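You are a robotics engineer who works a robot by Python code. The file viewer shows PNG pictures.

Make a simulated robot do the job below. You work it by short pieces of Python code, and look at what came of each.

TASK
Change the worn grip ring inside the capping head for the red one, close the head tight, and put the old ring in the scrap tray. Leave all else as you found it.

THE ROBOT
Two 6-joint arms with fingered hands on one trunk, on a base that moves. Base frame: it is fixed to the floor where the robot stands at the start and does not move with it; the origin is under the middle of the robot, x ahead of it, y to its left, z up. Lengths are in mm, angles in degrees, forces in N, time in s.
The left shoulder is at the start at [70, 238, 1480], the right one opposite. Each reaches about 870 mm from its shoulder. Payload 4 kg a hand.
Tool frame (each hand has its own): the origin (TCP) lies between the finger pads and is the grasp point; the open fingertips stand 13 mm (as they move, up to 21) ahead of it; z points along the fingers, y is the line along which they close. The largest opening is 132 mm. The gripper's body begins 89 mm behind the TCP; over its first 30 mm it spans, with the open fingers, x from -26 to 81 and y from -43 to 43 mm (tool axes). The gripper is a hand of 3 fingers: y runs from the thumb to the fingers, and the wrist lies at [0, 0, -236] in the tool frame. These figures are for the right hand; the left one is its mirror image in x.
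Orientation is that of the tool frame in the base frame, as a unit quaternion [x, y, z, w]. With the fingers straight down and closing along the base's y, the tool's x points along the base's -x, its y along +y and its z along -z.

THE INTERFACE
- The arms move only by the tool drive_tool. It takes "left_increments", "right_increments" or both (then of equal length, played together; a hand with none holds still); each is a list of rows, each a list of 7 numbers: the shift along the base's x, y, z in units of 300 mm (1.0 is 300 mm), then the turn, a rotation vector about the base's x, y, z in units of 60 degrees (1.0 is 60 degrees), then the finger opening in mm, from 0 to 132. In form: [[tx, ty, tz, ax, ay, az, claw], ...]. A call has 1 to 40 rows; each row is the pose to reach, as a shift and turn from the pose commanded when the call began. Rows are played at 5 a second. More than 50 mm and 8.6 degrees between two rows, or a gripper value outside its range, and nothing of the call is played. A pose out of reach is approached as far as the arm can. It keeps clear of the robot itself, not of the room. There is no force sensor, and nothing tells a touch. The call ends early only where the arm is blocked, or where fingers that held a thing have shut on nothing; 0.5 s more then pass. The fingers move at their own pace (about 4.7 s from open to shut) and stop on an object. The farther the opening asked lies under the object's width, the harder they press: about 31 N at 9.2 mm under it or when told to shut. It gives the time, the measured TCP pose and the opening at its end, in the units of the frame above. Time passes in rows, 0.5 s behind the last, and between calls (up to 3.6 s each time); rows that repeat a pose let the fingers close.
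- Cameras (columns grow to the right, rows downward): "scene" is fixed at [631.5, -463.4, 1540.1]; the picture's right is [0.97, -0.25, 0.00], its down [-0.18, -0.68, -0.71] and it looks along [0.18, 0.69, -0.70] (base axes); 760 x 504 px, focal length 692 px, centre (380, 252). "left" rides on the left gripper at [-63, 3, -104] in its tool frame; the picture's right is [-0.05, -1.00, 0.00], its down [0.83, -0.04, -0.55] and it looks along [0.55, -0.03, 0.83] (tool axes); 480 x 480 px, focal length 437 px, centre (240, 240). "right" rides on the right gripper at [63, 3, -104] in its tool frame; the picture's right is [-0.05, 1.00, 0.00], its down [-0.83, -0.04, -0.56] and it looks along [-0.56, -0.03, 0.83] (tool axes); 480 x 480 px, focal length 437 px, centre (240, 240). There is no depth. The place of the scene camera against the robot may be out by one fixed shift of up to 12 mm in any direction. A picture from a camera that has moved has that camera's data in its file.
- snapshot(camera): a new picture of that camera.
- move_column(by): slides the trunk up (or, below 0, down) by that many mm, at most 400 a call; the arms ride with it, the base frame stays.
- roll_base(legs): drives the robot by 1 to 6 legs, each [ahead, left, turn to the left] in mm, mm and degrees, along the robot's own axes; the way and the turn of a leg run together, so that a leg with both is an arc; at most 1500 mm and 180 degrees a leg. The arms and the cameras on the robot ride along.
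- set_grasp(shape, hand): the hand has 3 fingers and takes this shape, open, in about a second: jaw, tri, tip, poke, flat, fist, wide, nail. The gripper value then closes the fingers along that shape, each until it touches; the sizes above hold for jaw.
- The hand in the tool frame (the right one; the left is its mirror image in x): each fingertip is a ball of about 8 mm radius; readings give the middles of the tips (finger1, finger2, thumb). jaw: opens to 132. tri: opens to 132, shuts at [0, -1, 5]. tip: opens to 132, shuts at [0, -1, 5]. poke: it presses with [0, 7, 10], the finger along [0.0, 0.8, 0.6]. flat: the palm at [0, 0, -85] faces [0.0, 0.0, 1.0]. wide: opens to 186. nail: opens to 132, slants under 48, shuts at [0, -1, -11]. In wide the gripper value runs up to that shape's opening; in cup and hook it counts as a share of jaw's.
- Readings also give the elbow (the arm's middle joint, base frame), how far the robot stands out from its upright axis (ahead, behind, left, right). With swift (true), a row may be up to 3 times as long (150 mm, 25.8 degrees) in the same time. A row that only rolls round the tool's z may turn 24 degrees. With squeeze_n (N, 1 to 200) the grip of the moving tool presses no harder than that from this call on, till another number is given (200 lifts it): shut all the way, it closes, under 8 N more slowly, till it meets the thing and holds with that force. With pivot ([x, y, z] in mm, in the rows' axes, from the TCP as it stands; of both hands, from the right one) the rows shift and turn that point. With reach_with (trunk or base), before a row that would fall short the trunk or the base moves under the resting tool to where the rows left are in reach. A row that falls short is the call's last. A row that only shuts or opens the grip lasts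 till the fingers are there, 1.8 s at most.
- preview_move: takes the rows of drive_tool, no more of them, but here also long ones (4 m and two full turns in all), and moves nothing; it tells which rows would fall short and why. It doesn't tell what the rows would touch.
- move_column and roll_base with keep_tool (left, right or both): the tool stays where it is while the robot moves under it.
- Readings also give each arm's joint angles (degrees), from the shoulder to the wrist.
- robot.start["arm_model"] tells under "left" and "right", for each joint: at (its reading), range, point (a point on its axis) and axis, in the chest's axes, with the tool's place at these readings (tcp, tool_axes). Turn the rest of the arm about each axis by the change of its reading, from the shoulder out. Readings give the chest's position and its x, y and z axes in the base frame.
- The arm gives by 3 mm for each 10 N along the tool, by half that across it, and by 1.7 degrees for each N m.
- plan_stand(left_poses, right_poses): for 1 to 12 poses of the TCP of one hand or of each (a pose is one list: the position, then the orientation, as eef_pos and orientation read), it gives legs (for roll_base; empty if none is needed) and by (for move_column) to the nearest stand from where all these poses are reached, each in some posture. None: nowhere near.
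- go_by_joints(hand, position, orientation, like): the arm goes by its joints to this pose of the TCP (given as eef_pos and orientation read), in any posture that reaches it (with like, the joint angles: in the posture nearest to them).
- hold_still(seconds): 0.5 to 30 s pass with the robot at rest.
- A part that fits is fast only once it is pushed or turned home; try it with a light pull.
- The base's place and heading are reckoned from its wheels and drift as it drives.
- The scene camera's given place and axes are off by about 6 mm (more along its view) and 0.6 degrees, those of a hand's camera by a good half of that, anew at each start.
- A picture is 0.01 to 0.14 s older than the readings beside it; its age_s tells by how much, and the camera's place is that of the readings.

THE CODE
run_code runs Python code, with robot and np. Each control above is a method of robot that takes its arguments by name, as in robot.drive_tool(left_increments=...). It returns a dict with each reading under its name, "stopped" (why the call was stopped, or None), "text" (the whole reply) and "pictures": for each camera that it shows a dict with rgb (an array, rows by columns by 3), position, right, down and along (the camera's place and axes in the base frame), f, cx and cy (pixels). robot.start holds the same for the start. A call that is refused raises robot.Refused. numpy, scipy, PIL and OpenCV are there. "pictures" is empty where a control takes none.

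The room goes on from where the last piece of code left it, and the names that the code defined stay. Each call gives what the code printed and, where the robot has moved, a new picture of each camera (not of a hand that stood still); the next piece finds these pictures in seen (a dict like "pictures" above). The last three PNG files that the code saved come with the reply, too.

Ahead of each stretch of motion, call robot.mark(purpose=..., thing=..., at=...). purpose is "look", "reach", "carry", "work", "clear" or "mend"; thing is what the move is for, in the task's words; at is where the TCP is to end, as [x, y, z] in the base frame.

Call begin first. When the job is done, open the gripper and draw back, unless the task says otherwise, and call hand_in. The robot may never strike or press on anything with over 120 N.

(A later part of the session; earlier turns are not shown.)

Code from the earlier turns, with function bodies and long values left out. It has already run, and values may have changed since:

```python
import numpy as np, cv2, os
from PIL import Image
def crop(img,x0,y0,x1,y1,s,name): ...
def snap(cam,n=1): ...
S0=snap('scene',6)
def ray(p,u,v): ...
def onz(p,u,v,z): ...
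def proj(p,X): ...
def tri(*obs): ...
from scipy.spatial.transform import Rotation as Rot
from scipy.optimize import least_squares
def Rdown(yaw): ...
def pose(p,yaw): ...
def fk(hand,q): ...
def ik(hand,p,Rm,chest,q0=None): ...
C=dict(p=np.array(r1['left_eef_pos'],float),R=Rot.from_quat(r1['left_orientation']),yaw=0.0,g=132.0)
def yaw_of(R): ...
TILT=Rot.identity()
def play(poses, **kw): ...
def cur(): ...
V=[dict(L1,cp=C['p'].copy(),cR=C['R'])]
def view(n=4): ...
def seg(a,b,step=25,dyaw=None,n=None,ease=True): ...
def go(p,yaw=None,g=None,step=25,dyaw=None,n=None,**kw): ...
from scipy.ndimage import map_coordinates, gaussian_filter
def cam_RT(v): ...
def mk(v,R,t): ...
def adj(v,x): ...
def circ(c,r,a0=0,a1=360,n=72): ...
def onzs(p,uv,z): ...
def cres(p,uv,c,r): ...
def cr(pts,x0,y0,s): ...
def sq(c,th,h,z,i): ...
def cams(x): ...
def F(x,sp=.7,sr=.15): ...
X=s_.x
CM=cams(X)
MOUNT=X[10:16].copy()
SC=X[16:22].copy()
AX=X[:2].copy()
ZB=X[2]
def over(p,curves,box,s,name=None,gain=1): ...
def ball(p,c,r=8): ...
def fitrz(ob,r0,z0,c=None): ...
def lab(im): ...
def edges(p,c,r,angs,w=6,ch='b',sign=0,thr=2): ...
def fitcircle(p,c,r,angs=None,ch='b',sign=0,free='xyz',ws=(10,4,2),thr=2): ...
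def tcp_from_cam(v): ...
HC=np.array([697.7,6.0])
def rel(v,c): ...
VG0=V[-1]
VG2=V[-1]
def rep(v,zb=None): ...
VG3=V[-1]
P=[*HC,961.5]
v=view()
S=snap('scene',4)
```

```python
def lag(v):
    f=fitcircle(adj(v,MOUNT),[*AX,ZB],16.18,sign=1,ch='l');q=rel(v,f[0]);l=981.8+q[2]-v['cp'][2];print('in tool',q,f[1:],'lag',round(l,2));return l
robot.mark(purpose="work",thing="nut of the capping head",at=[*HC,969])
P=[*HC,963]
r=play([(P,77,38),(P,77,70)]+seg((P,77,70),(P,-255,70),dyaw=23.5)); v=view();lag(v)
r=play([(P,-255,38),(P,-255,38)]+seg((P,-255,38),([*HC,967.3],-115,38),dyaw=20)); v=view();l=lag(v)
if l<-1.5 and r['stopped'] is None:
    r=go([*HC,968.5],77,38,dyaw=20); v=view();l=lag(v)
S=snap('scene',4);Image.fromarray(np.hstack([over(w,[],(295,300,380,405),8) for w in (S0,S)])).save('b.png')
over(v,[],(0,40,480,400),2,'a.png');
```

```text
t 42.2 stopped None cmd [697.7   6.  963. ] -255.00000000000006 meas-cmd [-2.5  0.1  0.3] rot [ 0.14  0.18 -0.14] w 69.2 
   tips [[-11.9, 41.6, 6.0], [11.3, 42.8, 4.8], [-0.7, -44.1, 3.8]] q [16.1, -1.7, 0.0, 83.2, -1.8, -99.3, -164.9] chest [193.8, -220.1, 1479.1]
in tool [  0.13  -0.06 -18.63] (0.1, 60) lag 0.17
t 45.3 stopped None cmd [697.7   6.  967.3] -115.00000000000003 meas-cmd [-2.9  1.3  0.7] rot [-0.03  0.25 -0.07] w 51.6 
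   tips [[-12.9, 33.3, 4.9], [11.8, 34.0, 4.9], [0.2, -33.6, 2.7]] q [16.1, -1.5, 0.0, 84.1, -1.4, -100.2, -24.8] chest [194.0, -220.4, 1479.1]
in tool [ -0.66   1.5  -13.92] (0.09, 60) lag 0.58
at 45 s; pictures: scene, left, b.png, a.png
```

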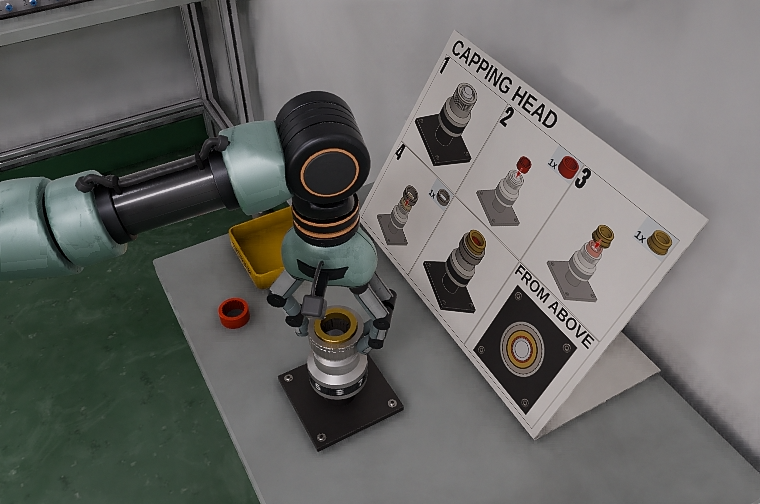

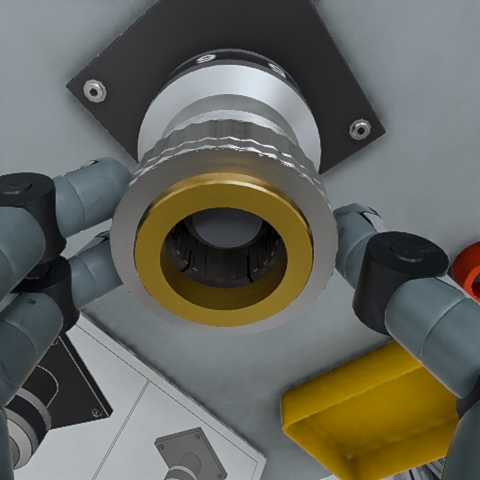

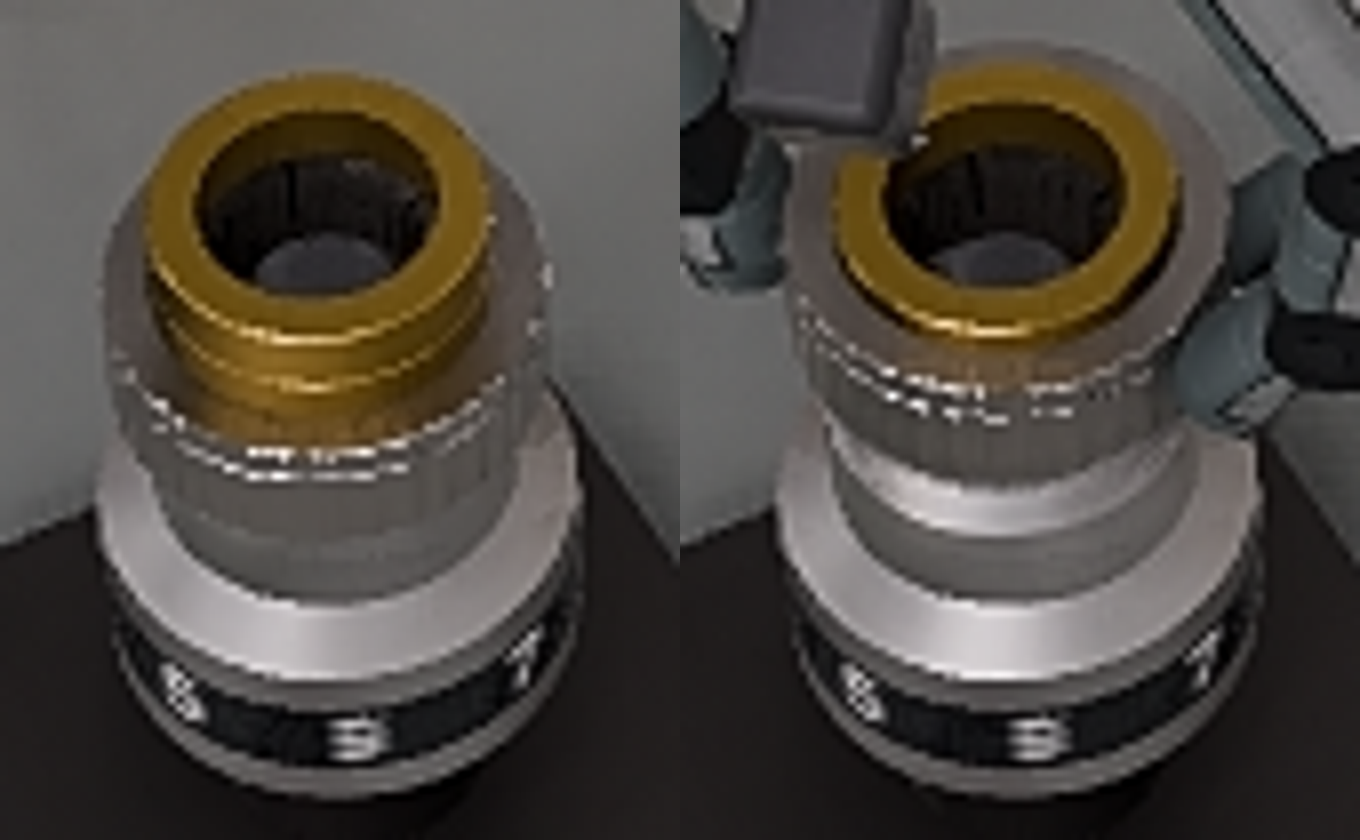

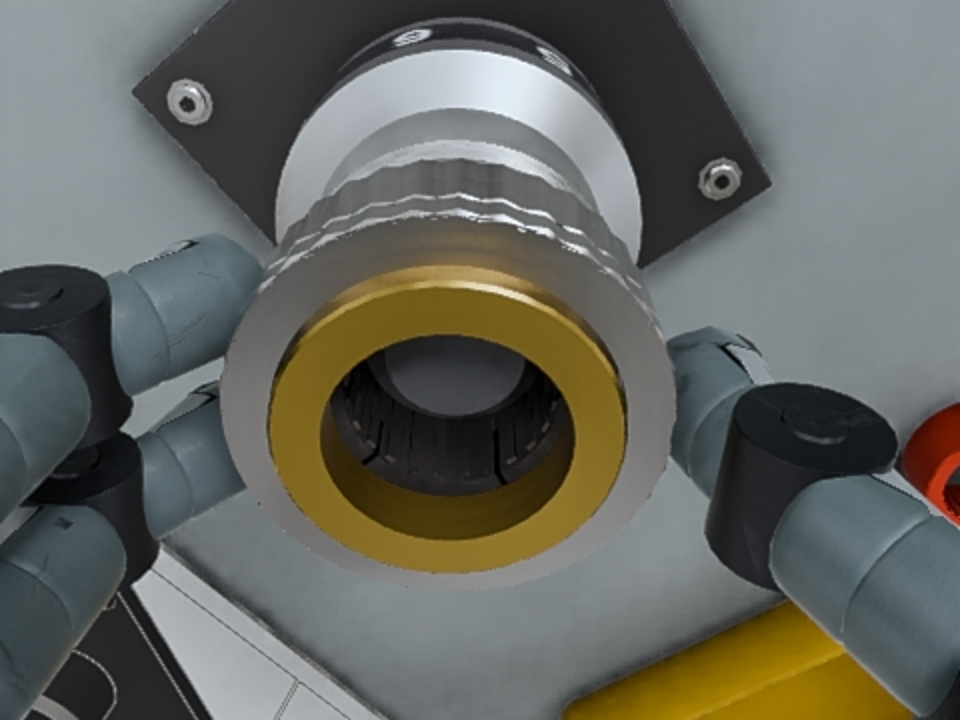

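```python
VG5=V[-1]
th,hs,zs,hc,zc=X[5:10]
def fitz(p,uv,xy,z0): return least_squares(lambda z:proj(p,[*xy,z[0]])[0]-uv,[z0]).x
print(fitz(CM[0],cr([79,241],85,85,6),sq(AX,th,hc,0,3)[:2],850),fitz(CM[0],cr([988,47],85,85,6),sq(AX,th,hc,0,2)[:2],850),fitz(CM['s'],cr([708,1092],200,270,6),sq(AX,th,hc,0,1)[:2],850))
print('card corner',tri((CM['s'],534.5,439.5),(CM[2],614/2.5,866/2.5)),tri((CM['s'],357,218),(CM[1],531/2.5,1019/2.5)))
for p in (CM[0],CM['s']):
    for z in (868,872): print(z,fitcircle(p,[592,151,z],13.5,ch='r',sign=1,free='xyr',ws=(3,2,2)))
print(tri((CM['s'],200+199/6,270+233/6),(CM[0],17.5,293.5)))
def locate(v,show=None):
    # camera pose against the fixed body (shoulder circle + screws); returns corrected camera
    p0=adj(v,MOUNT);x=np.zeros(6);I=gaussian_filter(v['rgb'].astype(float).mean(2),1.2)
    d=p0['position'][:2]-AX;a0=np.degrees(np.arctan2(d[1],d[0]))
    for w in (8,3):
        p=adj(p0,x)
        uv=edges(p,[*AX,921.23],33.61,a0+np.arange(-70,71,5),w,'l',-1)
        sc=[]
        for i in range(4):
            q=proj(p,sq(AX,th,hs,zs,i))[0]
            if q.min()>12 and q.max()<468:
                u0,v0=int(q[0]),int(q[1]);W=I[v0-5:v0+6,u0-5:u0+6];B=gaussian_filter(I,5)[v0-5:v0+6,u0-5:u0+6];D=B-W
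                if D.max()>25 and W.max()<230:
                    m=np.clip(D-D.max()*.5,0,None);yy,xx=np.mgrid[-5:6,-5:6];sc.append((i,np.array([u0+.5+(m*xx).sum()/m.sum(),v0+.5+(m*yy).sum()/m.sum()])))
        def f(x):
            p=adj(p0,x);return np.r_[cres(p,uv,[*AX,921.23],33.61)/.6,np.ravel([(proj(p,sq(AX,th,hs,zs,i))[0]-q)/.5 for i,q in sc]),x[:3]/1.5,x[3:]/.15]
        s=least_squares(f,x,loss='soft_l1');x=s.x
    p=adj(p0,x)
    R,t=cam_RT(p);Rm=Rot.from_rotvec(MOUNT[3:],degrees=True).as_matrix();R0_=R@Rm.T
    tcp,Rt=tcp_from_cam(mk(v,R0_,t-R0_@MOUNT[:3]))
    p['tcp']=tcp;p['Rt']=Rt
    print('yaw',round(yaw_of(v['cR'])),'cmd',v['cp'],'tcp-cmd',tcp-v['cp'],'rot',(Rt*v['cR'].inv()).as_rotvec(degrees=True),len(sc),round(s.cost,1))
    return p
for v in V[1:]:
    p=locate(v);print('     brass',fitcircle(p,[*AX,ZB],16.18,sign=1,ch='l')[0][:3]-[*AX,ZB])
p=locate(VG0)
print('nut bot',fitrz([(CM[0],cr([[500,426],[320,460],[700,478],[820,590]],105,145,7)),(p,cr([[583,309],[434,332],[812,360]],80,40,4)),(CM['s'],cr([[470,733]],290,295,10))],30,940))
```

```text
[852.16] [850.82] [852.27]
card corner (array([ 894.29, -111.75,  856.81]), [np.float64(0.35330832036518045), np.float64(0.3533083203651702)]) (array([788.22, 309.82, 850.37]), [np.float64(0.08412392239924098), np.float64(0.08412392239923727)])
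868 (array([586.64, 155.75, 868.  ,  13.95]), 0.1, 51)
872 (array([590.23, 153.28, 872.  ,  13.75]), 0.1, 51)
868 (array([588.14, 157.23, 868.  ,  13.92]), 0.09, 60)
872 (array([588.37, 153.6 , 872.  ,  13.84]), 0.1, 60)
(array([588.35, 154.92, 870.06]), [np.float64(0.4403663526098491), np.float64(0.44036635260973106)])
yaw -105 cmd [ 699.    3. 1022.] tcp-cmd [-0.41 -0.    1.04] rot [-0.17  0.01  0.19] 2 0.7
     brass [ 0.01 -0.02  0.26]
yaw 145 cmd [ 699.    3. 1022.] tcp-cmd [-0.05 -1.94  1.56] rot [ 0.01  0.08 -0.08] 2 0.9
     brass [ 0.15 -0.04 -0.5 ]
yaw 105 cmd [696.2   4.8 957. ] tcp-cmd [-1.36 -2.73  1.45] rot [-0.11 -0.06 -0.02] 2 7.8
     brass [-0.12  0.12  0.75]
yaw 105 cmd [697.7   6.  957. ] tcp-cmd [-0.82 -1.93  1.35] rot [-0.18  0.06  0.12] 1 1.7
     brass [-0.04  0.2   0.82]
yaw -150 cmd [697.7   6.  957. ] tcp-cmd [-1.59 -1.12  1.31] rot [-0.08 -0.12 -0.06] 1 1.3
     brass [-0.21 -0.02  0.64]
yaw 77 cmd [697.7   6.  960. ] tcp-cmd [-0.93 -2.25 -0.44] rot [ 0.32 -0.17  0.  ] 3 10.9
     brass [-0.09 -0.25 -0.05]
yaw 77 cmd [697.7   6.  963.5] tcp-cmd [-0.81 -2.22 -3.56] rot [ 0.26  0.08 -0.08] 3 11.5
     brass [-0.06 -0.26 -0.08]
yaw 105 cmd [697.7   6.  959. ] tcp-cmd [-0.6  -1.47  0.59] rot [-0.06 -0.14 -0.19] 1 1.0
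     brass [0.03 0.21 1.  ]
yaw 77 cmd [697.7   6.  964.5] tcp-cmd [-0.38 -1.73 -3.25] rot [-0.1   0.11 -0.1 ] 3 13.1
     brass [-0.03 -0.3  -0.06]
yaw 105 cmd [697.7   6.  961.5] tcp-cmd [-0.78 -1.4   0.44] rot [ 0.26  0.24 -0.22] 1 1.7
     brass [0.07 0.16 0.9 ]
yaw 15 cmd [697.7   6.  967. ] tcp-cmd [-1.22 -2.71 -3.84] rot [-0.2   0.23 -0.  ] 1 1.4
     brass [0.12 0.11 0.72]
yaw 77 cmd [697.7   6.  967.3] tcp-cmd [-0.63 -2.26 -4.34] rot [-0.1  -0.13  0.22] 3 12.9
     brass [-0.09 -0.32 -0.28]
yaw 105 cmd [697.7   6.  963. ] tcp-cmd [-1.55 -1.68  0.49] rot [-0.    0.16  0.1 ] 1 1.2
     brass [-0.01  0.18  0.76]
yaw -115 cmd [697.7   6.  967.3] tcp-cmd [-1.28  0.53  0.49] rot [0.11 0.12 0.2 ] 2 1.3
     brass [1.22 1.25 0.33]
yaw 105 cmd [697.7   6.  957. ] tcp-cmd [-0.82 -1.93  1.35] rot [-0.18  0.06  0.12] 1 1.7
nut bot (array([ 30.4 , 947.76]), array([ 0.01, -0.3 ,  0.02,  1.05,  0.72, -0.36, -0.57, -0.67]))
at 45 s; pictures: none, as the robot has not moved
```

```python
ZT=851.5
NS=np.array([700.,-130.])
robot.mark(purpose="carry",thing="nut of the capping head",at=[*NS,861])
H2=HC+[-0.7,-1.6]
r=play([([*H2,z],-115,38) for z in (970,975,982,990,999,1006)]); v=view();p=locate(v)
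print('brass',fitcircle(p,[*AX,ZB],16.18,sign=1,ch='l'))
S=adj(snap('scene',4),SC)
tips=[p['tcp']+p['Rt'].apply(t) for t in ([-12,33.6,5],[12,33.6,5],[0,-34,4])]
over(S,[ball(S,t) for t in tips],(270,250,410,410),7,'b.png')
over(v,[],(0,0,480,400),2,'a.png');
```

```text
t 46.9 stopped None cmd [ 697.     4.4 1006. ] -115 meas-cmd [-2.   2.1  0.7] rot [ 0.04  0.16 -0.16] w 51.0 
   tips [[-12.1, 33.3, 4.8], [11.8, 34.0, 4.9], [0.2, -33.6, 2.7]] q [17.1, -1.7, 0.0, 89.8, -1.7, -106.9, -25.2] chest [194.1, -220.1, 1479.1]
yaw -115 cmd [ 697.     4.4 1006. ] tcp-cmd [-0.61  1.42  0.81] rot [ 0.13  0.11 -0.14] 2 1.5
brass (array([696.89,   5.64, 980.47,  16.18]), 0.18, 40)
at 47 s; pictures: scene, left, b.png, a.png
```

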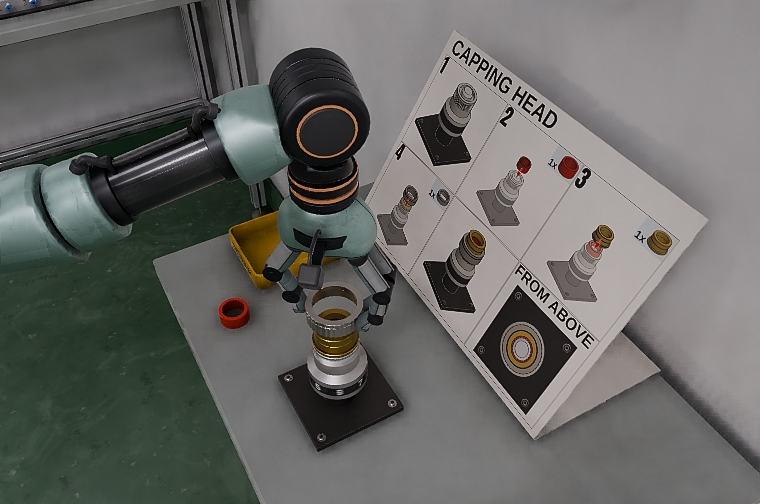

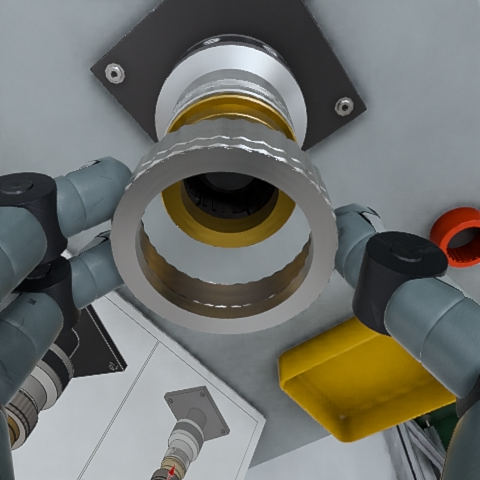

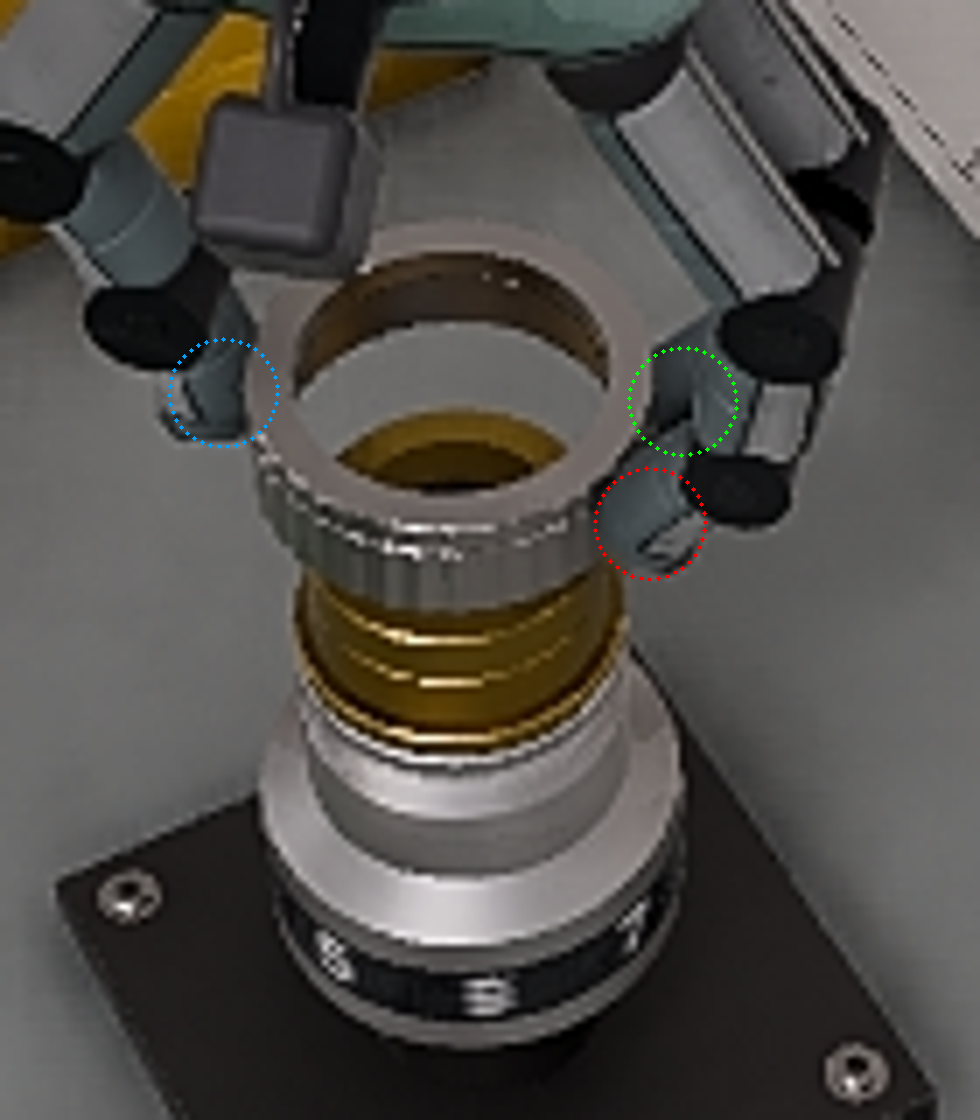

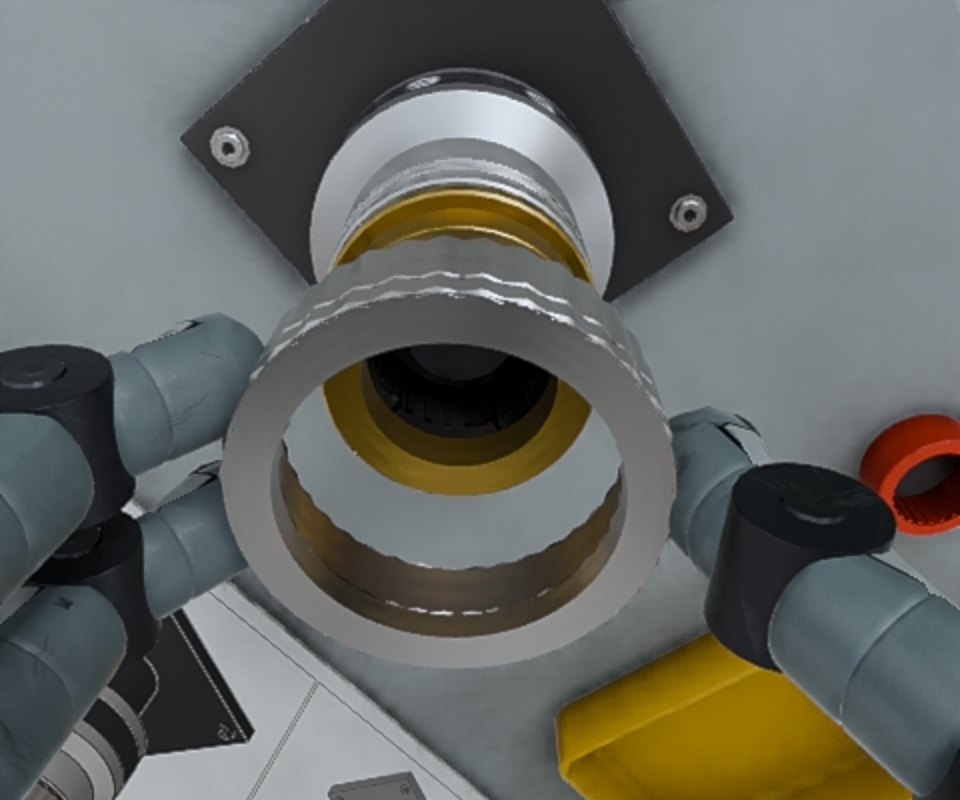

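```python
VN=V[-1]
def curve(pts,rad=30):
    pts=[np.array(p,float) for p in pts];out=[pts[0]]
    for a,b,c in zip(pts,pts[1:],pts[2:]):
        la,lc=np.linalg.norm(a-b),np.linalg.norm(c-b);p=b+(a-b)*min(rad/la,.5);q=b+(c-b)*min(rad/lc,.5)
        out+=[(1-t)**2*p+2*t*(1-t)*b+t*t*q for t in np.linspace(0,1,12)]
    out.append(pts[-1]);out=np.array(out);s=np.r_[0,np.cumsum(np.linalg.norm(np.diff(out,axis=0),axis=1))];return out,s
def path(pts,yaw=None,g=None,v=32,v0=10,v1=6,acc=9,rad=30,yr=(0,1),start=None):
    p0,y0,g0=cur() if start is None else start
    yaw=y0 if yaw is None else yaw;g=g0 if g is None else g
    out,s=curve([p0]+list(pts),rad);n=1
    while True:
        i=np.arange(n);w=np.minimum(np.minimum(v0+acc*i,v1+acc*i[::-1]),v)
        if w.sum()>=s[-1] and n*(yr[1]-yr[0])*8.3>=abs(yaw-y0): break
        n+=1
    d=np.cumsum(w)/w.sum()*s[-1];f=np.clip(((i+1)/n-yr[0])/(yr[1]-yr[0]),0,1)
    return [(np.array([np.interp(x,s,out[:,k]) for k in range(3)]),y0+(yaw-y0)*t,g) for x,t in zip(d,f)]
def preview(poses):
    rows=[[float(x) for x in np.r_[(np.array(p)-C['p'])/300,((TILT*Rdown(y))*C['R'].inv()).as_rotvec(degrees=True)/60,g]] for p,y,g in poses]
    t=robot.preview_move(left_increments=rows)['text'];print(t);return t
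ps=path([[*NS,1004],[*NS,862]],yaw=-15,v1=4,yr=(0,.85))
for q in ps: print(q)
preview(ps)
```

```text
(array([ 697.15,   -2.52, 1005.9 ]), np.float64(-107.15686274509804), 38)
(array([ 697.45,  -15.68, 1005.7 ]), np.float64(-99.31372549019608), 38)
(array([ 697.88,  -35.07, 1005.41]), np.float64(-91.47058823529412), 38)
(array([ 698.38,  -57.23, 1005.08]), np.float64(-83.62745098039215), 38)
(array([ 698.87,  -79.38, 1004.75]), np.float64(-75.7843137254902), 38)
(array([ 699.36, -101.54, 1004.35]), np.float64(-67.94117647058823), 38)
(array([ 699.82, -121.93,  997.07]), np.float64(-60.09803921568627), 38)
(array([ 700.  , -129.86,  976.98]), np.float64(-52.254901960784316), 38)
(array([ 700.  , -130.  ,  954.82]), np.float64(-44.41176470588235), 38)
(array([ 700.  , -130.  ,  932.65]), np.float64(-36.56862745098039), 38)
(array([ 700.  , -130.  ,  910.49]), np.float64(-28.72549019607844), 38)
(array([ 700.  , -130.  ,  889.01]), np.float64(-20.882352941176464), 38)
(array([ 700.  , -130.  ,  873.78]), np.float64(-15.0), 38)
(array([ 700.  , -130.  ,  864.77]), np.float64(-15.0), 38)
(array([ 700., -130.,  862.]), np.float64(-15.0), 38)
left hand would fall short: row 4, 5, 6, 7, 8, 9, 10, 11, 12, 13, 14, 15 (row 4: the arm would meet the robot's body; short by 13.0 mm and 5.0 degrees; no clear posture reaches the last pose from here; it does with the base 0.0 mm ahead and -100.0 to the left; it does with the tool turned by [-26.0, -15.0, 0.0] degrees about the base axes; with reach_with the robot looks for a place from which the rows are in reach)
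left fingertips at the last pose, as now bent (base frame): [[718.0, -101.0, 857.0], [695.0, -93.0, 857.0], [689.0, -162.0, 860.0]]
at 47 s; pictures: scene
```

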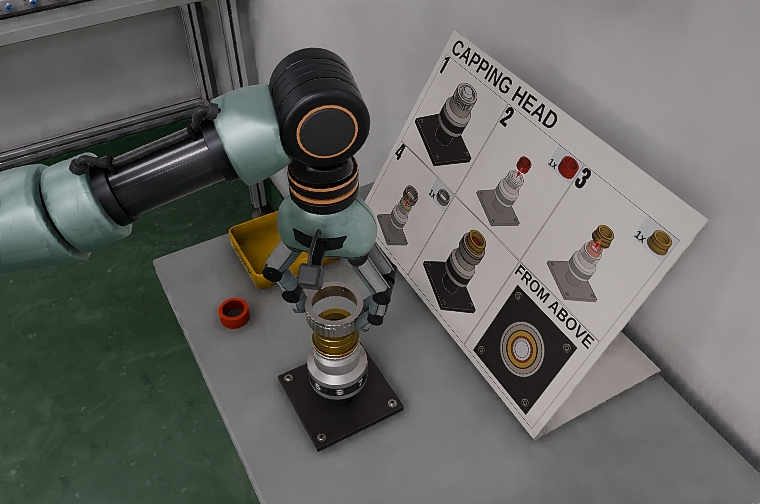

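```python
U=np.array([np.cos(np.radians(th)),np.sin(np.radians(th))]);W_=np.array([-U[1],U[0]])
def uv2(u,v): return AX+u*U+v*W_
def touv(p): return np.array([(p[:2]-AX)@U,(p[:2]-AX)@W_,p[2]])
for a,b in (((256,277),(950/2.5,805/2.5)),((343,244),(585/2.5,935/2.5)),((229,232),(1038/2.5,1000/2.5)),((310,201),(712/2.5,1095/2.5))):
    q=tri((CM['s'],*a),(CM[1],*b));print('tray',q,touv(q[0]))
o,d=ray(CM['s'],708,220);t=(touv(np.array([894.3,-111.7,855]))[1]-(o[:2]-AX)@W_)/(d[:2]@W_);print('card top',touv(o+t*d),'bottom',touv(np.array([894.3,-111.7,855])))
NS=uv2(45,120);BS=uv2(-72,97);print(NS,BS)
ps=path([[*NS,1004],[*NS,862]],yaw=20,v1=4,yr=(0,.88))
for q in ps: print(q)
preview(ps)
preview([([*BS,1004],-20,38),([*BS,1004],77,38),([*BS,870],77,38),([588,155,866],77,38),([588,155,1000],77,38),([675,255,1000],77,38),([675,255,872],77,38)])
```

```text
tray (array([623.99, 198.38, 876.47]), [np.float64(0.23707546896987672), np.float64(0.23707546896999193)]) [-20.57 206.34 876.47]
tray (array([749.95, 233.68, 875.76]), [np.float64(1.0720389473839929), np.float64(1.0720389473841105)]) [110.23 208.48 875.76]
tray (array([598.65, 288.49, 885.46]), [np.float64(0.9755410330567219), np.float64(0.9755410330565715)]) [-22.19 299.93 885.46]
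tray (array([721.35, 335.16, 877.2 ]), [np.float64(1.040957623496714), np.float64(1.0409576234966542)]) [108.34 313.9  877.2 ]
card top [ 314.28 -162.24 1119.85] bottom [ 162.1  -162.24  855.  ]
[709.34 131.53] [602.03  79.56]
(array([ 697.49,    9.44, 1005.92]), np.float64(-106.92583732057416), 38)
(array([ 698.42,   19.01, 1005.77]), np.float64(-98.85167464114832), 38)
(array([ 699.79,   33.11, 1005.55]), np.float64(-90.7775119617225), 38)
(array([ 701.35,   49.22, 1005.29]), np.float64(-82.70334928229664), 38)
(array([ 702.92,   65.34, 1005.04]), np.float64(-74.62918660287082), 38)
(array([ 704.48,   81.46, 1004.79]), np.float64(-66.55502392344498), 38)
(array([ 706.05,   97.57, 1004.53]), np.float64(-58.480861244019145), 38)
(array([ 707.6 ,  113.52, 1002.71]), np.float64(-50.4066985645933), 38)
(array([708.85, 126.43, 993.61]), np.float64(-42.332535885167474), 38)
(array([709.32, 131.32, 978.39]), np.float64(-34.25837320574162), 38)
(array([709.34, 131.53, 962.2 ]), np.float64(-26.18421052631578), 38)
(array([709.34, 131.53, 946.01]), np.float64(-18.110047846889955), 38)
(array([709.34, 131.53, 929.81]), np.float64(-10.035885167464116), 38)
(array([709.34, 131.53, 913.62]), np.float64(-1.9617224880382906), 38)
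(array([709.34, 131.53, 897.43]), np.float64(6.112440191387549), 38)
(array([709.34, 131.53, 881.74]), np.float64(14.186602870813402), 38)
(array([709.34, 131.53, 870.6 ]), np.float64(20.0), 38)
(array([709.34, 131.53, 864.02]), np.float64(20.0), 38)
(array([709.34, 131.53, 862.  ]), np.float64(20.0), 38)
every row is in reach
left fingertips at the last pose, as now bent (base frame): [[707.0, 167.0, 857.0], [684.0, 160.0, 857.0], [719.0, 100.0, 860.0]]
left hand would fall short: row 2, 3, 4, 5, 6, 7 (row 2: joint 6 at its end (1 is at the shoulder); short by 1.0 mm and 15.0 degrees; another posture of the arm reaches the last pose; with reach_with the robot looks for a place from which the rows are in reach)
left fingertips at the last pose, as now bent (base frame): [[644.0, 275.0, 867.0], [637.0, 252.0, 867.0], [706.0, 248.0, 870.0]]
at 47 s; pictures: scene
```

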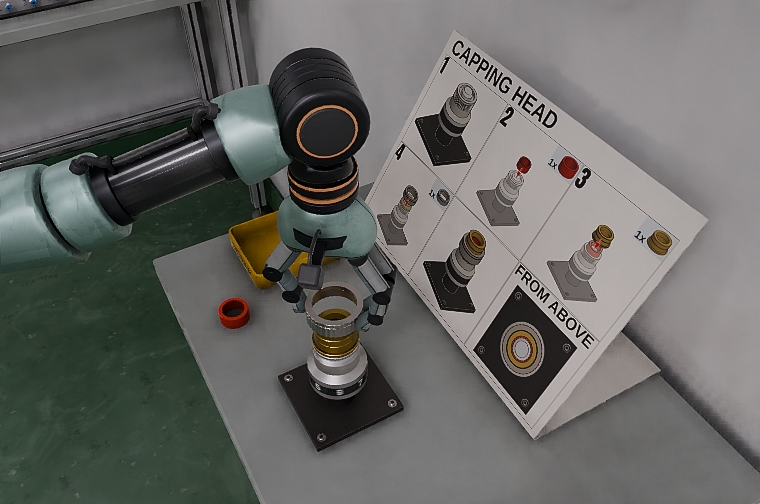

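```python
NS=uv2(45,126)
robot.mark(purpose="carry",thing="nut of the capping head",at=[*NS,861])
r=play(path([[*NS,1004],[*NS,861]],yaw=20,v1=4,yr=(0,.88))); v=view(); VN1=v
t,Rt=tcp_from_cam(v);print(t-v['cp'])
Image.fromarray(np.hstack([over(w,[],(60,90,400,360),2) for w in (VN,v)])).save('a.png')
S=adj(snap('scene',4),SC);q=proj(S,[*NS,861])[0].astype(int)
over(S,[circ([*NS,ZT],30.3,n=36)],(q[0]-60,q[1]-80,q[0]+60,q[1]+50),8,'b.png');
```

```text
t 51.0 stopped None cmd [707.82 137.33 861.  ] 20.0 meas-cmd [-0.42  2.67  2.7 ] rot [ 0.36 -0.05 -0.19] w 51.0 
   tips [[-12.1, 33.3, 4.8], [11.8, 34.0, 4.9], [0.2, -33.6, 2.7]] q [22.8, 13.0, 0.0, 52.8, 12.0, -76.3, 101.9] chest [192.2, -221.2, 1480.3]
[-0.06  0.9   3.75]
at 51 s; pictures: scene, left, a.png, b.png
```

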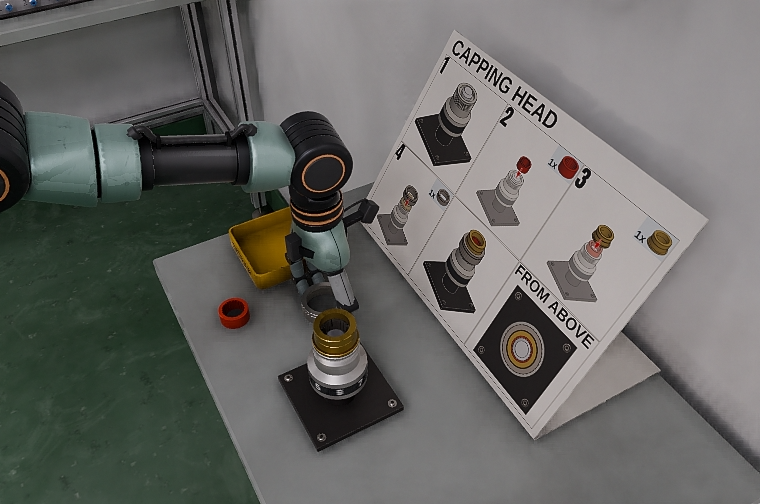

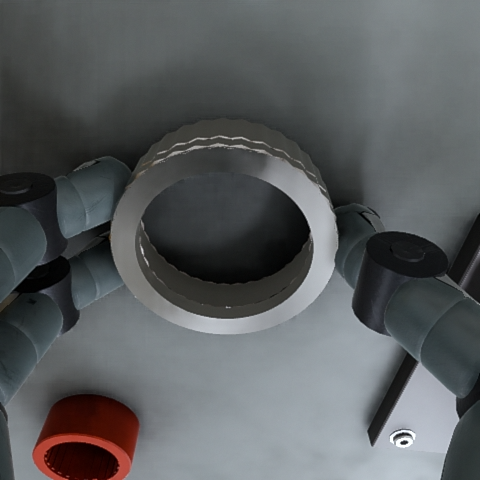

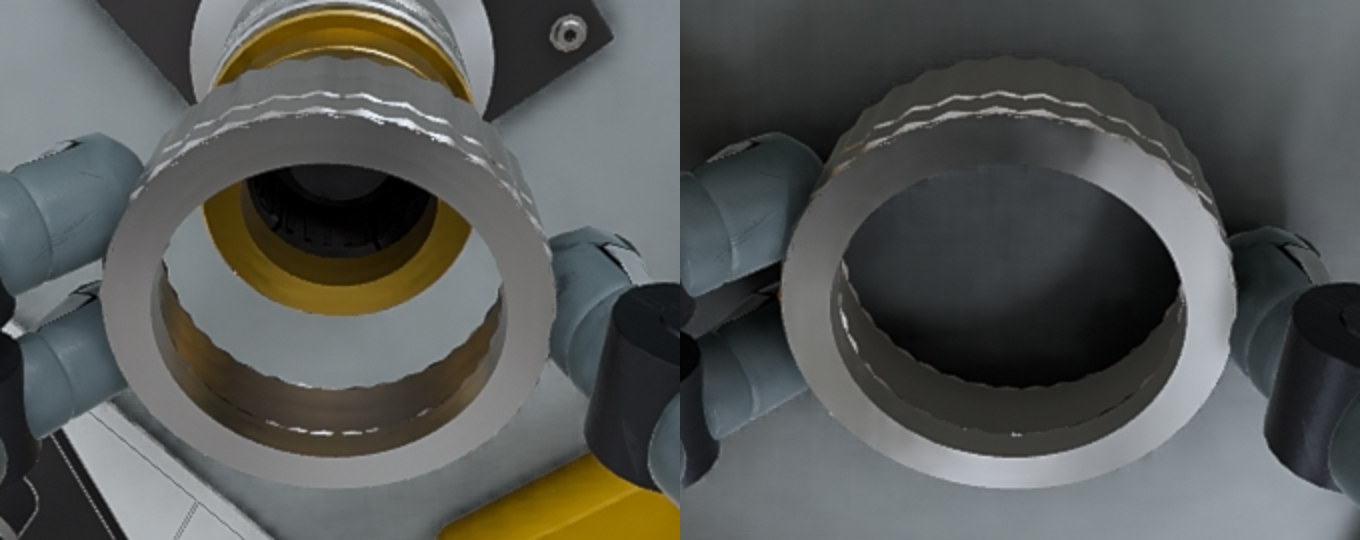

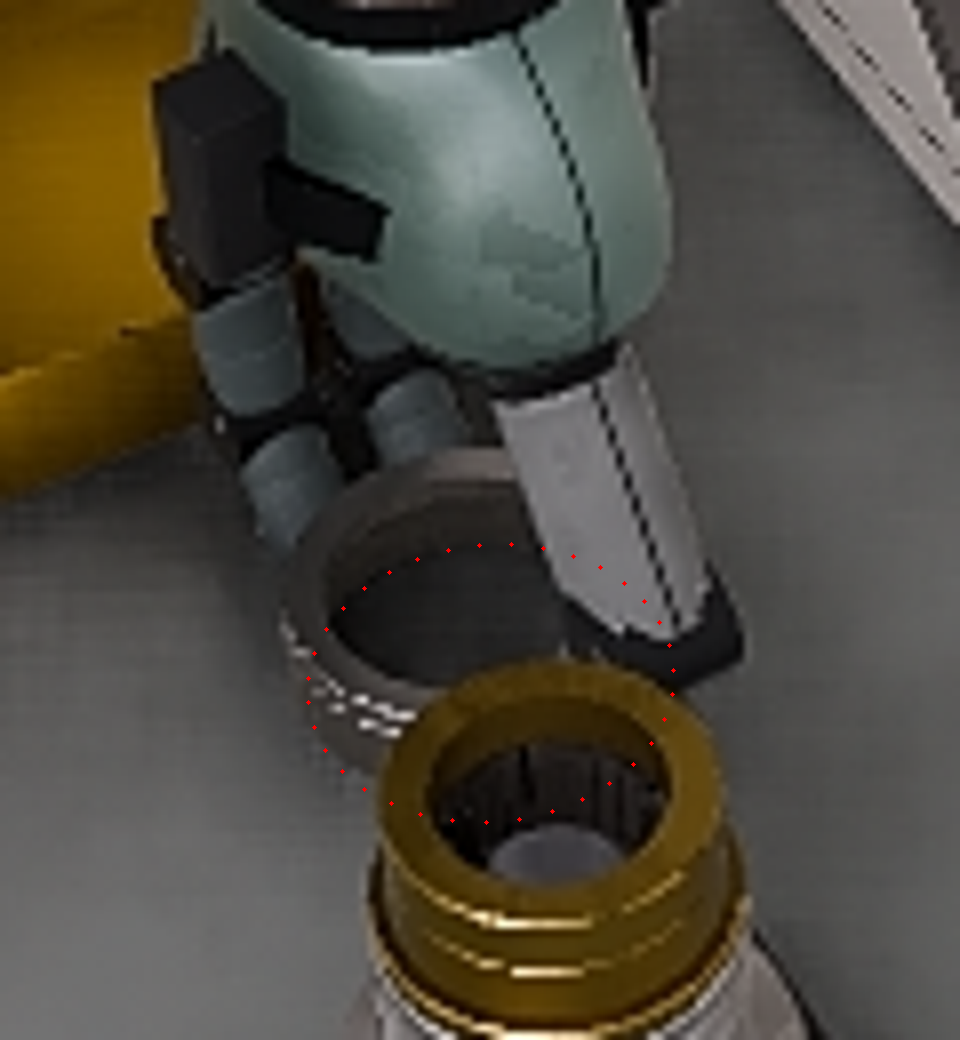

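```python
robot.mark(purpose="clear",thing="nut of the capping head",at=[*NS,863])
r=play([([*NS,863],20,38),([*NS,863],20,72)]); VN2=view()
robot.mark(purpose="reach",thing="brass sleeve of the capping head",at=[697,5,975])
r=play(path([[*NS,1012],[697.5,5.5,1008]],yaw=60,v1=10,rad=45)); v=view();p=locate(v)
fb=fitcircle(p,[*AX,ZB],16.18,sign=1,ch='l');print('brass',fb)
Image.fromarray(np.hstack([over(w,[],(60,90,400,360),2) for w in (VN1,VN2)])).save('a.png')
over(p,[],(130,20,330,280),5,'b.png');
```

```text
t 52.6 stopped None cmd [707.82 137.33 863.  ] 20 meas-cmd [-1.22  0.57  0.1 ] rot [ 0.09  0.13 -0.3 ] w 75.5 
   tips [[-11.7, 47.5, 4.1], [12.1, 48.8, 5.3], [0.5, -45.5, 4.2]] q [22.6, 13.0, 0.0, 53.3, 12.2, -76.6, 101.8] chest [193.8, -220.3, 1479.1]
t 55.2 stopped None cmd [ 697.5    5.5 1008. ] 60.0 meas-cmd [-2.2 -0.1  1.3] rot [ 0.37 -0.18 -0.16] w 72.3 
   tips [[-12.1, 43.7, 5.2], [11.9, 43.4, 5.0], [0.5, -45.5, 4.2]] q [16.8, -2.1, 0.0, 90.5, -2.4, -107.0, 149.7] chest [192.3, -220.9, 1478.2]
yaw 60 cmd [ 697.5    5.5 1008. ] tcp-cmd [-2.43 -2.6   1.57] rot [ 0.24 -0.19 -0.19] 2 1.1
brass (array([696.42,   4.74, 980.87,  16.18]), 0.1, 60)
at 55 s; pictures: scene, left, a.png, b.png
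```

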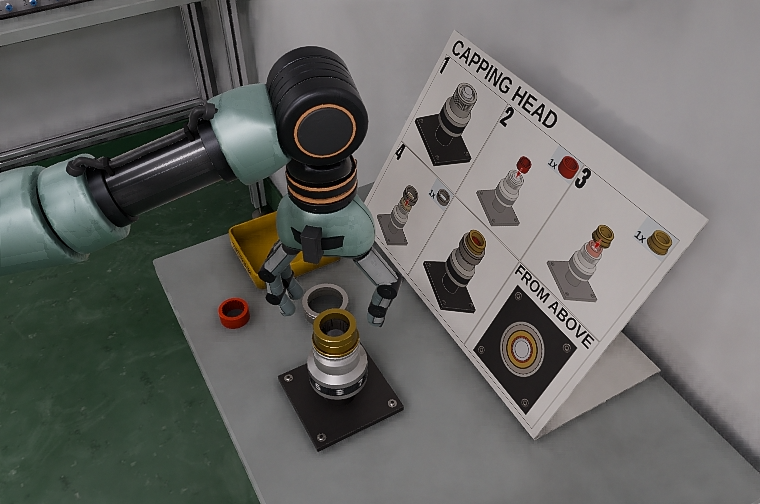

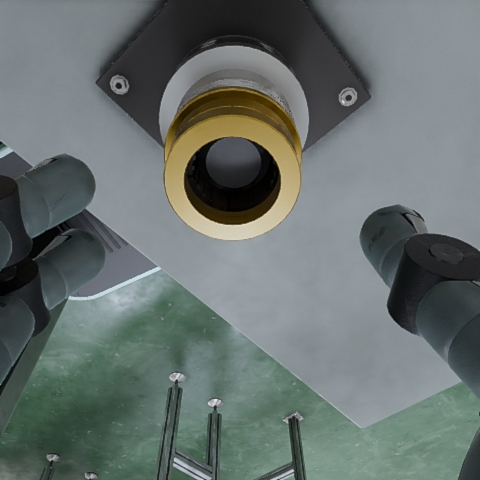

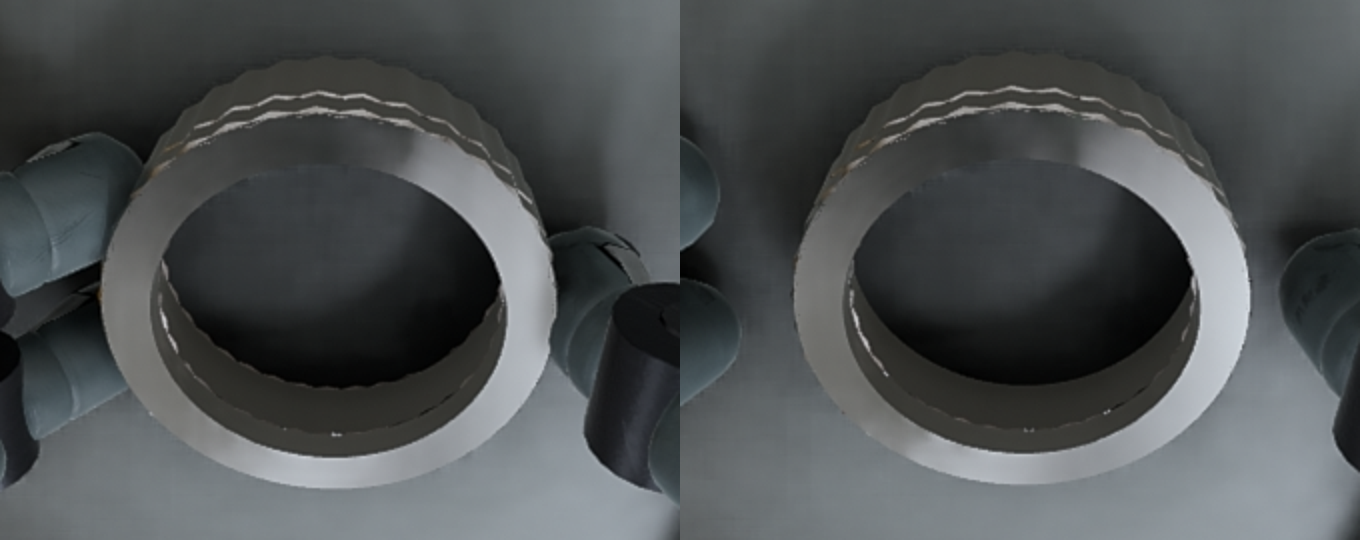

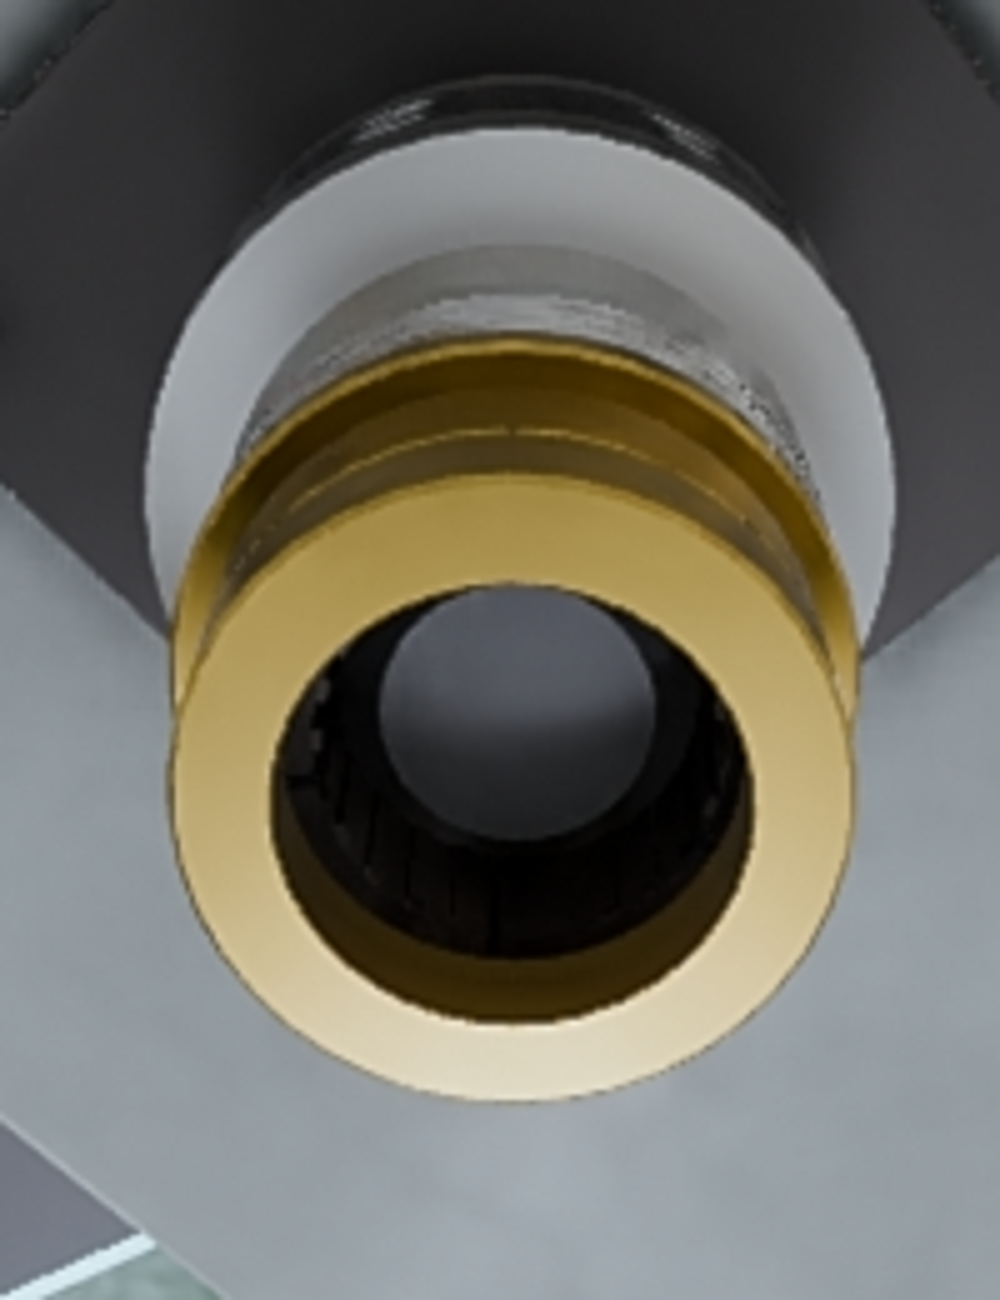

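```python
VB0=V[-1];pB0=p;SB=adj(snap('scene',4),SC)
robot.mark(purpose="reach",thing="brass sleeve of the capping head",at=[699.5,5.8,974])
r=go([699.5,5.8,974],60,58,step=10); v=view();p=locate(v)
fb=fitcircle(p,[*AX,ZB],16.18,sign=1,ch='l');print('brass',fb,p['Rt'].inv().apply(fb[0][:3]-p['tcp']))
S=adj(snap('scene',4),SC)
Image.fromarray(np.hstack([over(SB,[circ([*AX,957],25.3,n=24)],(300,300,375,400),8),over(S,[],(275,290,395,390),8)])).save('a.png')
```

```text
t 56.5 stopped None cmd [699.5   5.8 974. ] 60.0 meas-cmd [-1.4 -0.7  1.1] rot [ 0.27 -0.24 -0.25] w 58.1 
   tips [[-12.9, 36.6, 3.7], [12.8, 37.0, 5.3], [0.3, -37.9, 3.8]] q [16.5, -1.9, 0.0, 84.8, -2.2, -101.0, 149.8] chest [192.5, -220.5, 1478.2]
yaw 60 cmd [699.5   5.8 974. ] tcp-cmd [-1.43 -2.6   1.11] rot [ 0.16 -0.05 -0.28] 2 2.2
brass (array([696.49,   4.81, 981.33,  16.18]), 0.1, 60) [-0.62  2.18 -6.22]
at 57 s; pictures: scene, left, a.png
```

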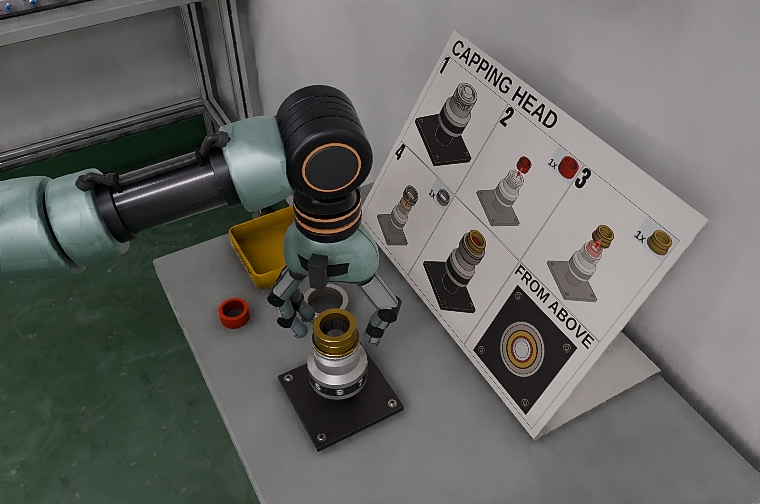

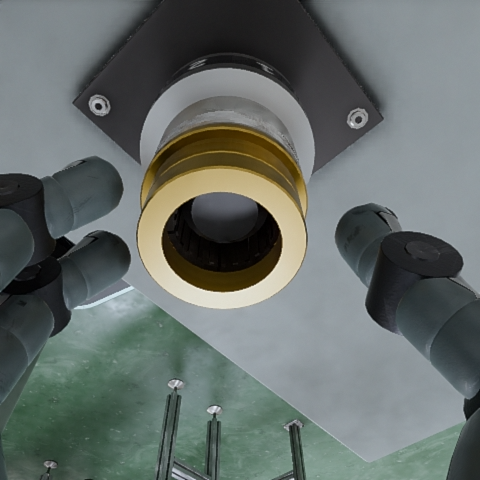

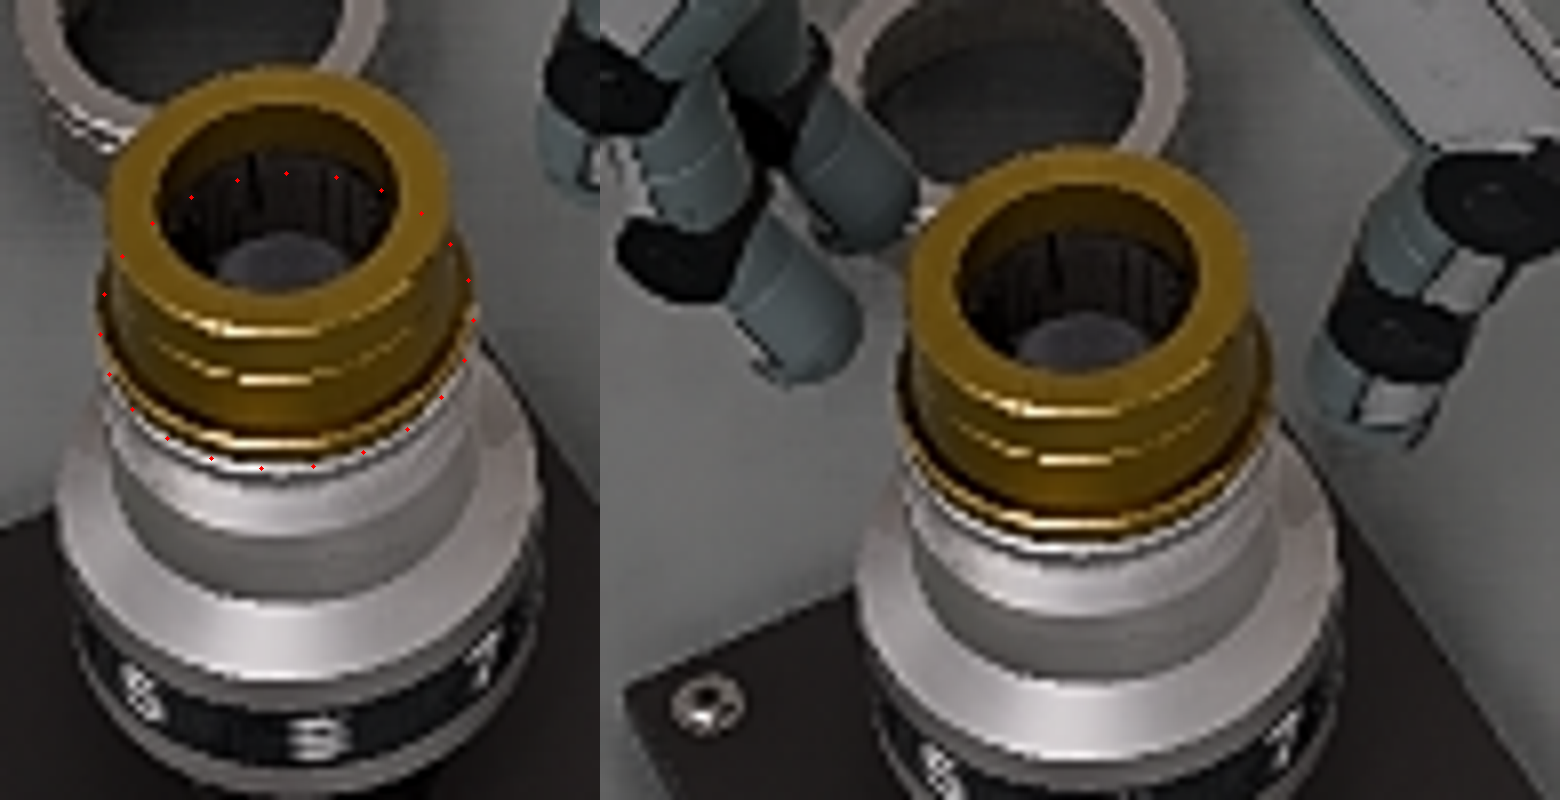

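```python
PB=np.array([699.3,6.0,974])
r=play([(PB,60,25),(PB,60,25)],squeeze_n=14); v=view();p=locate(v);VB1=v;pB1=p
fb=fitcircle(p,[*AX,ZB],16.18,sign=1,ch='l');print('brass',fb,p['Rt'].inv().apply(fb[0][:3]-p['tcp']))
robot.mark(purpose="carry",thing="brass sleeve of the capping head",at=[*BS,868])
r=play([([*PB[:2],z],60,25) for z in (977,982,989,997,1005,1010)]); v=view();p=locate(v);VB2=v;pB2=p
fb=fitcircle(p,[*AX,ZB+36],16.18,sign=1,ch='l');print('brass',fb,p['Rt'].inv().apply(fb[0][:3]-p['tcp']))
S=adj(snap('scene',4),SC);SB2=S
over(S,[],(275,270,395,405),8,'a.png');over(p,[],(90,20,380,330),4,'b.png');
```

```text
t 57.7 stopped None cmd [699.3   6.  974. ] 60 meas-cmd [-3.   0.8  0.8] rot [ 0.27 -0.24 -0.25] w 39.2 
   tips [[-12.0, 26.8, 6.0], [12.3, 26.8, 5.6], [0.1, -26.7, 4.0]] q [16.3, -1.9, 0.0, 84.9, -2.1, -101.0, 149.8] chest [192.5, -220.5, 1478.2]
yaw 60 cmd [699.3   6.  974. ] tcp-cmd [-1.66 -2.33  0.64] rot [ 0.17 -0.07 -0.29] 2 2.3
brass (array([696.62,   5.11, 981.4 ,  16.18]), 0.11, 60) [-0.75  1.62 -6.76]
t 59.4 stopped None cmd [ 699.3    6.  1010. ] 60 meas-cmd [-2.   1.9  0.1] rot [ 0.37 -0.18 -0.25] w 38.7 
   tips [[-12.0, 26.8, 6.0], [12.3, 26.8, 5.6], [0.1, -26.7, 4.0]] q [17.2, -1.8, 0.0, 90.3, -2.1, -107.1, 149.6] chest [192.6, -220.5, 1478.2]
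yaw 60 cmd [ 699.3    6.  1010. ] tcp-cmd [-2.   -1.15  1.07] rot [ 0.07 -0.1  -0.2 ] 3 3.1
brass (array([ 696.3 ,    6.39, 1017.74,   16.18]), 0.19, 59) [-0.84  1.63 -6.67]
at 59 s; pictures: scene, left, a.png, b.png
```

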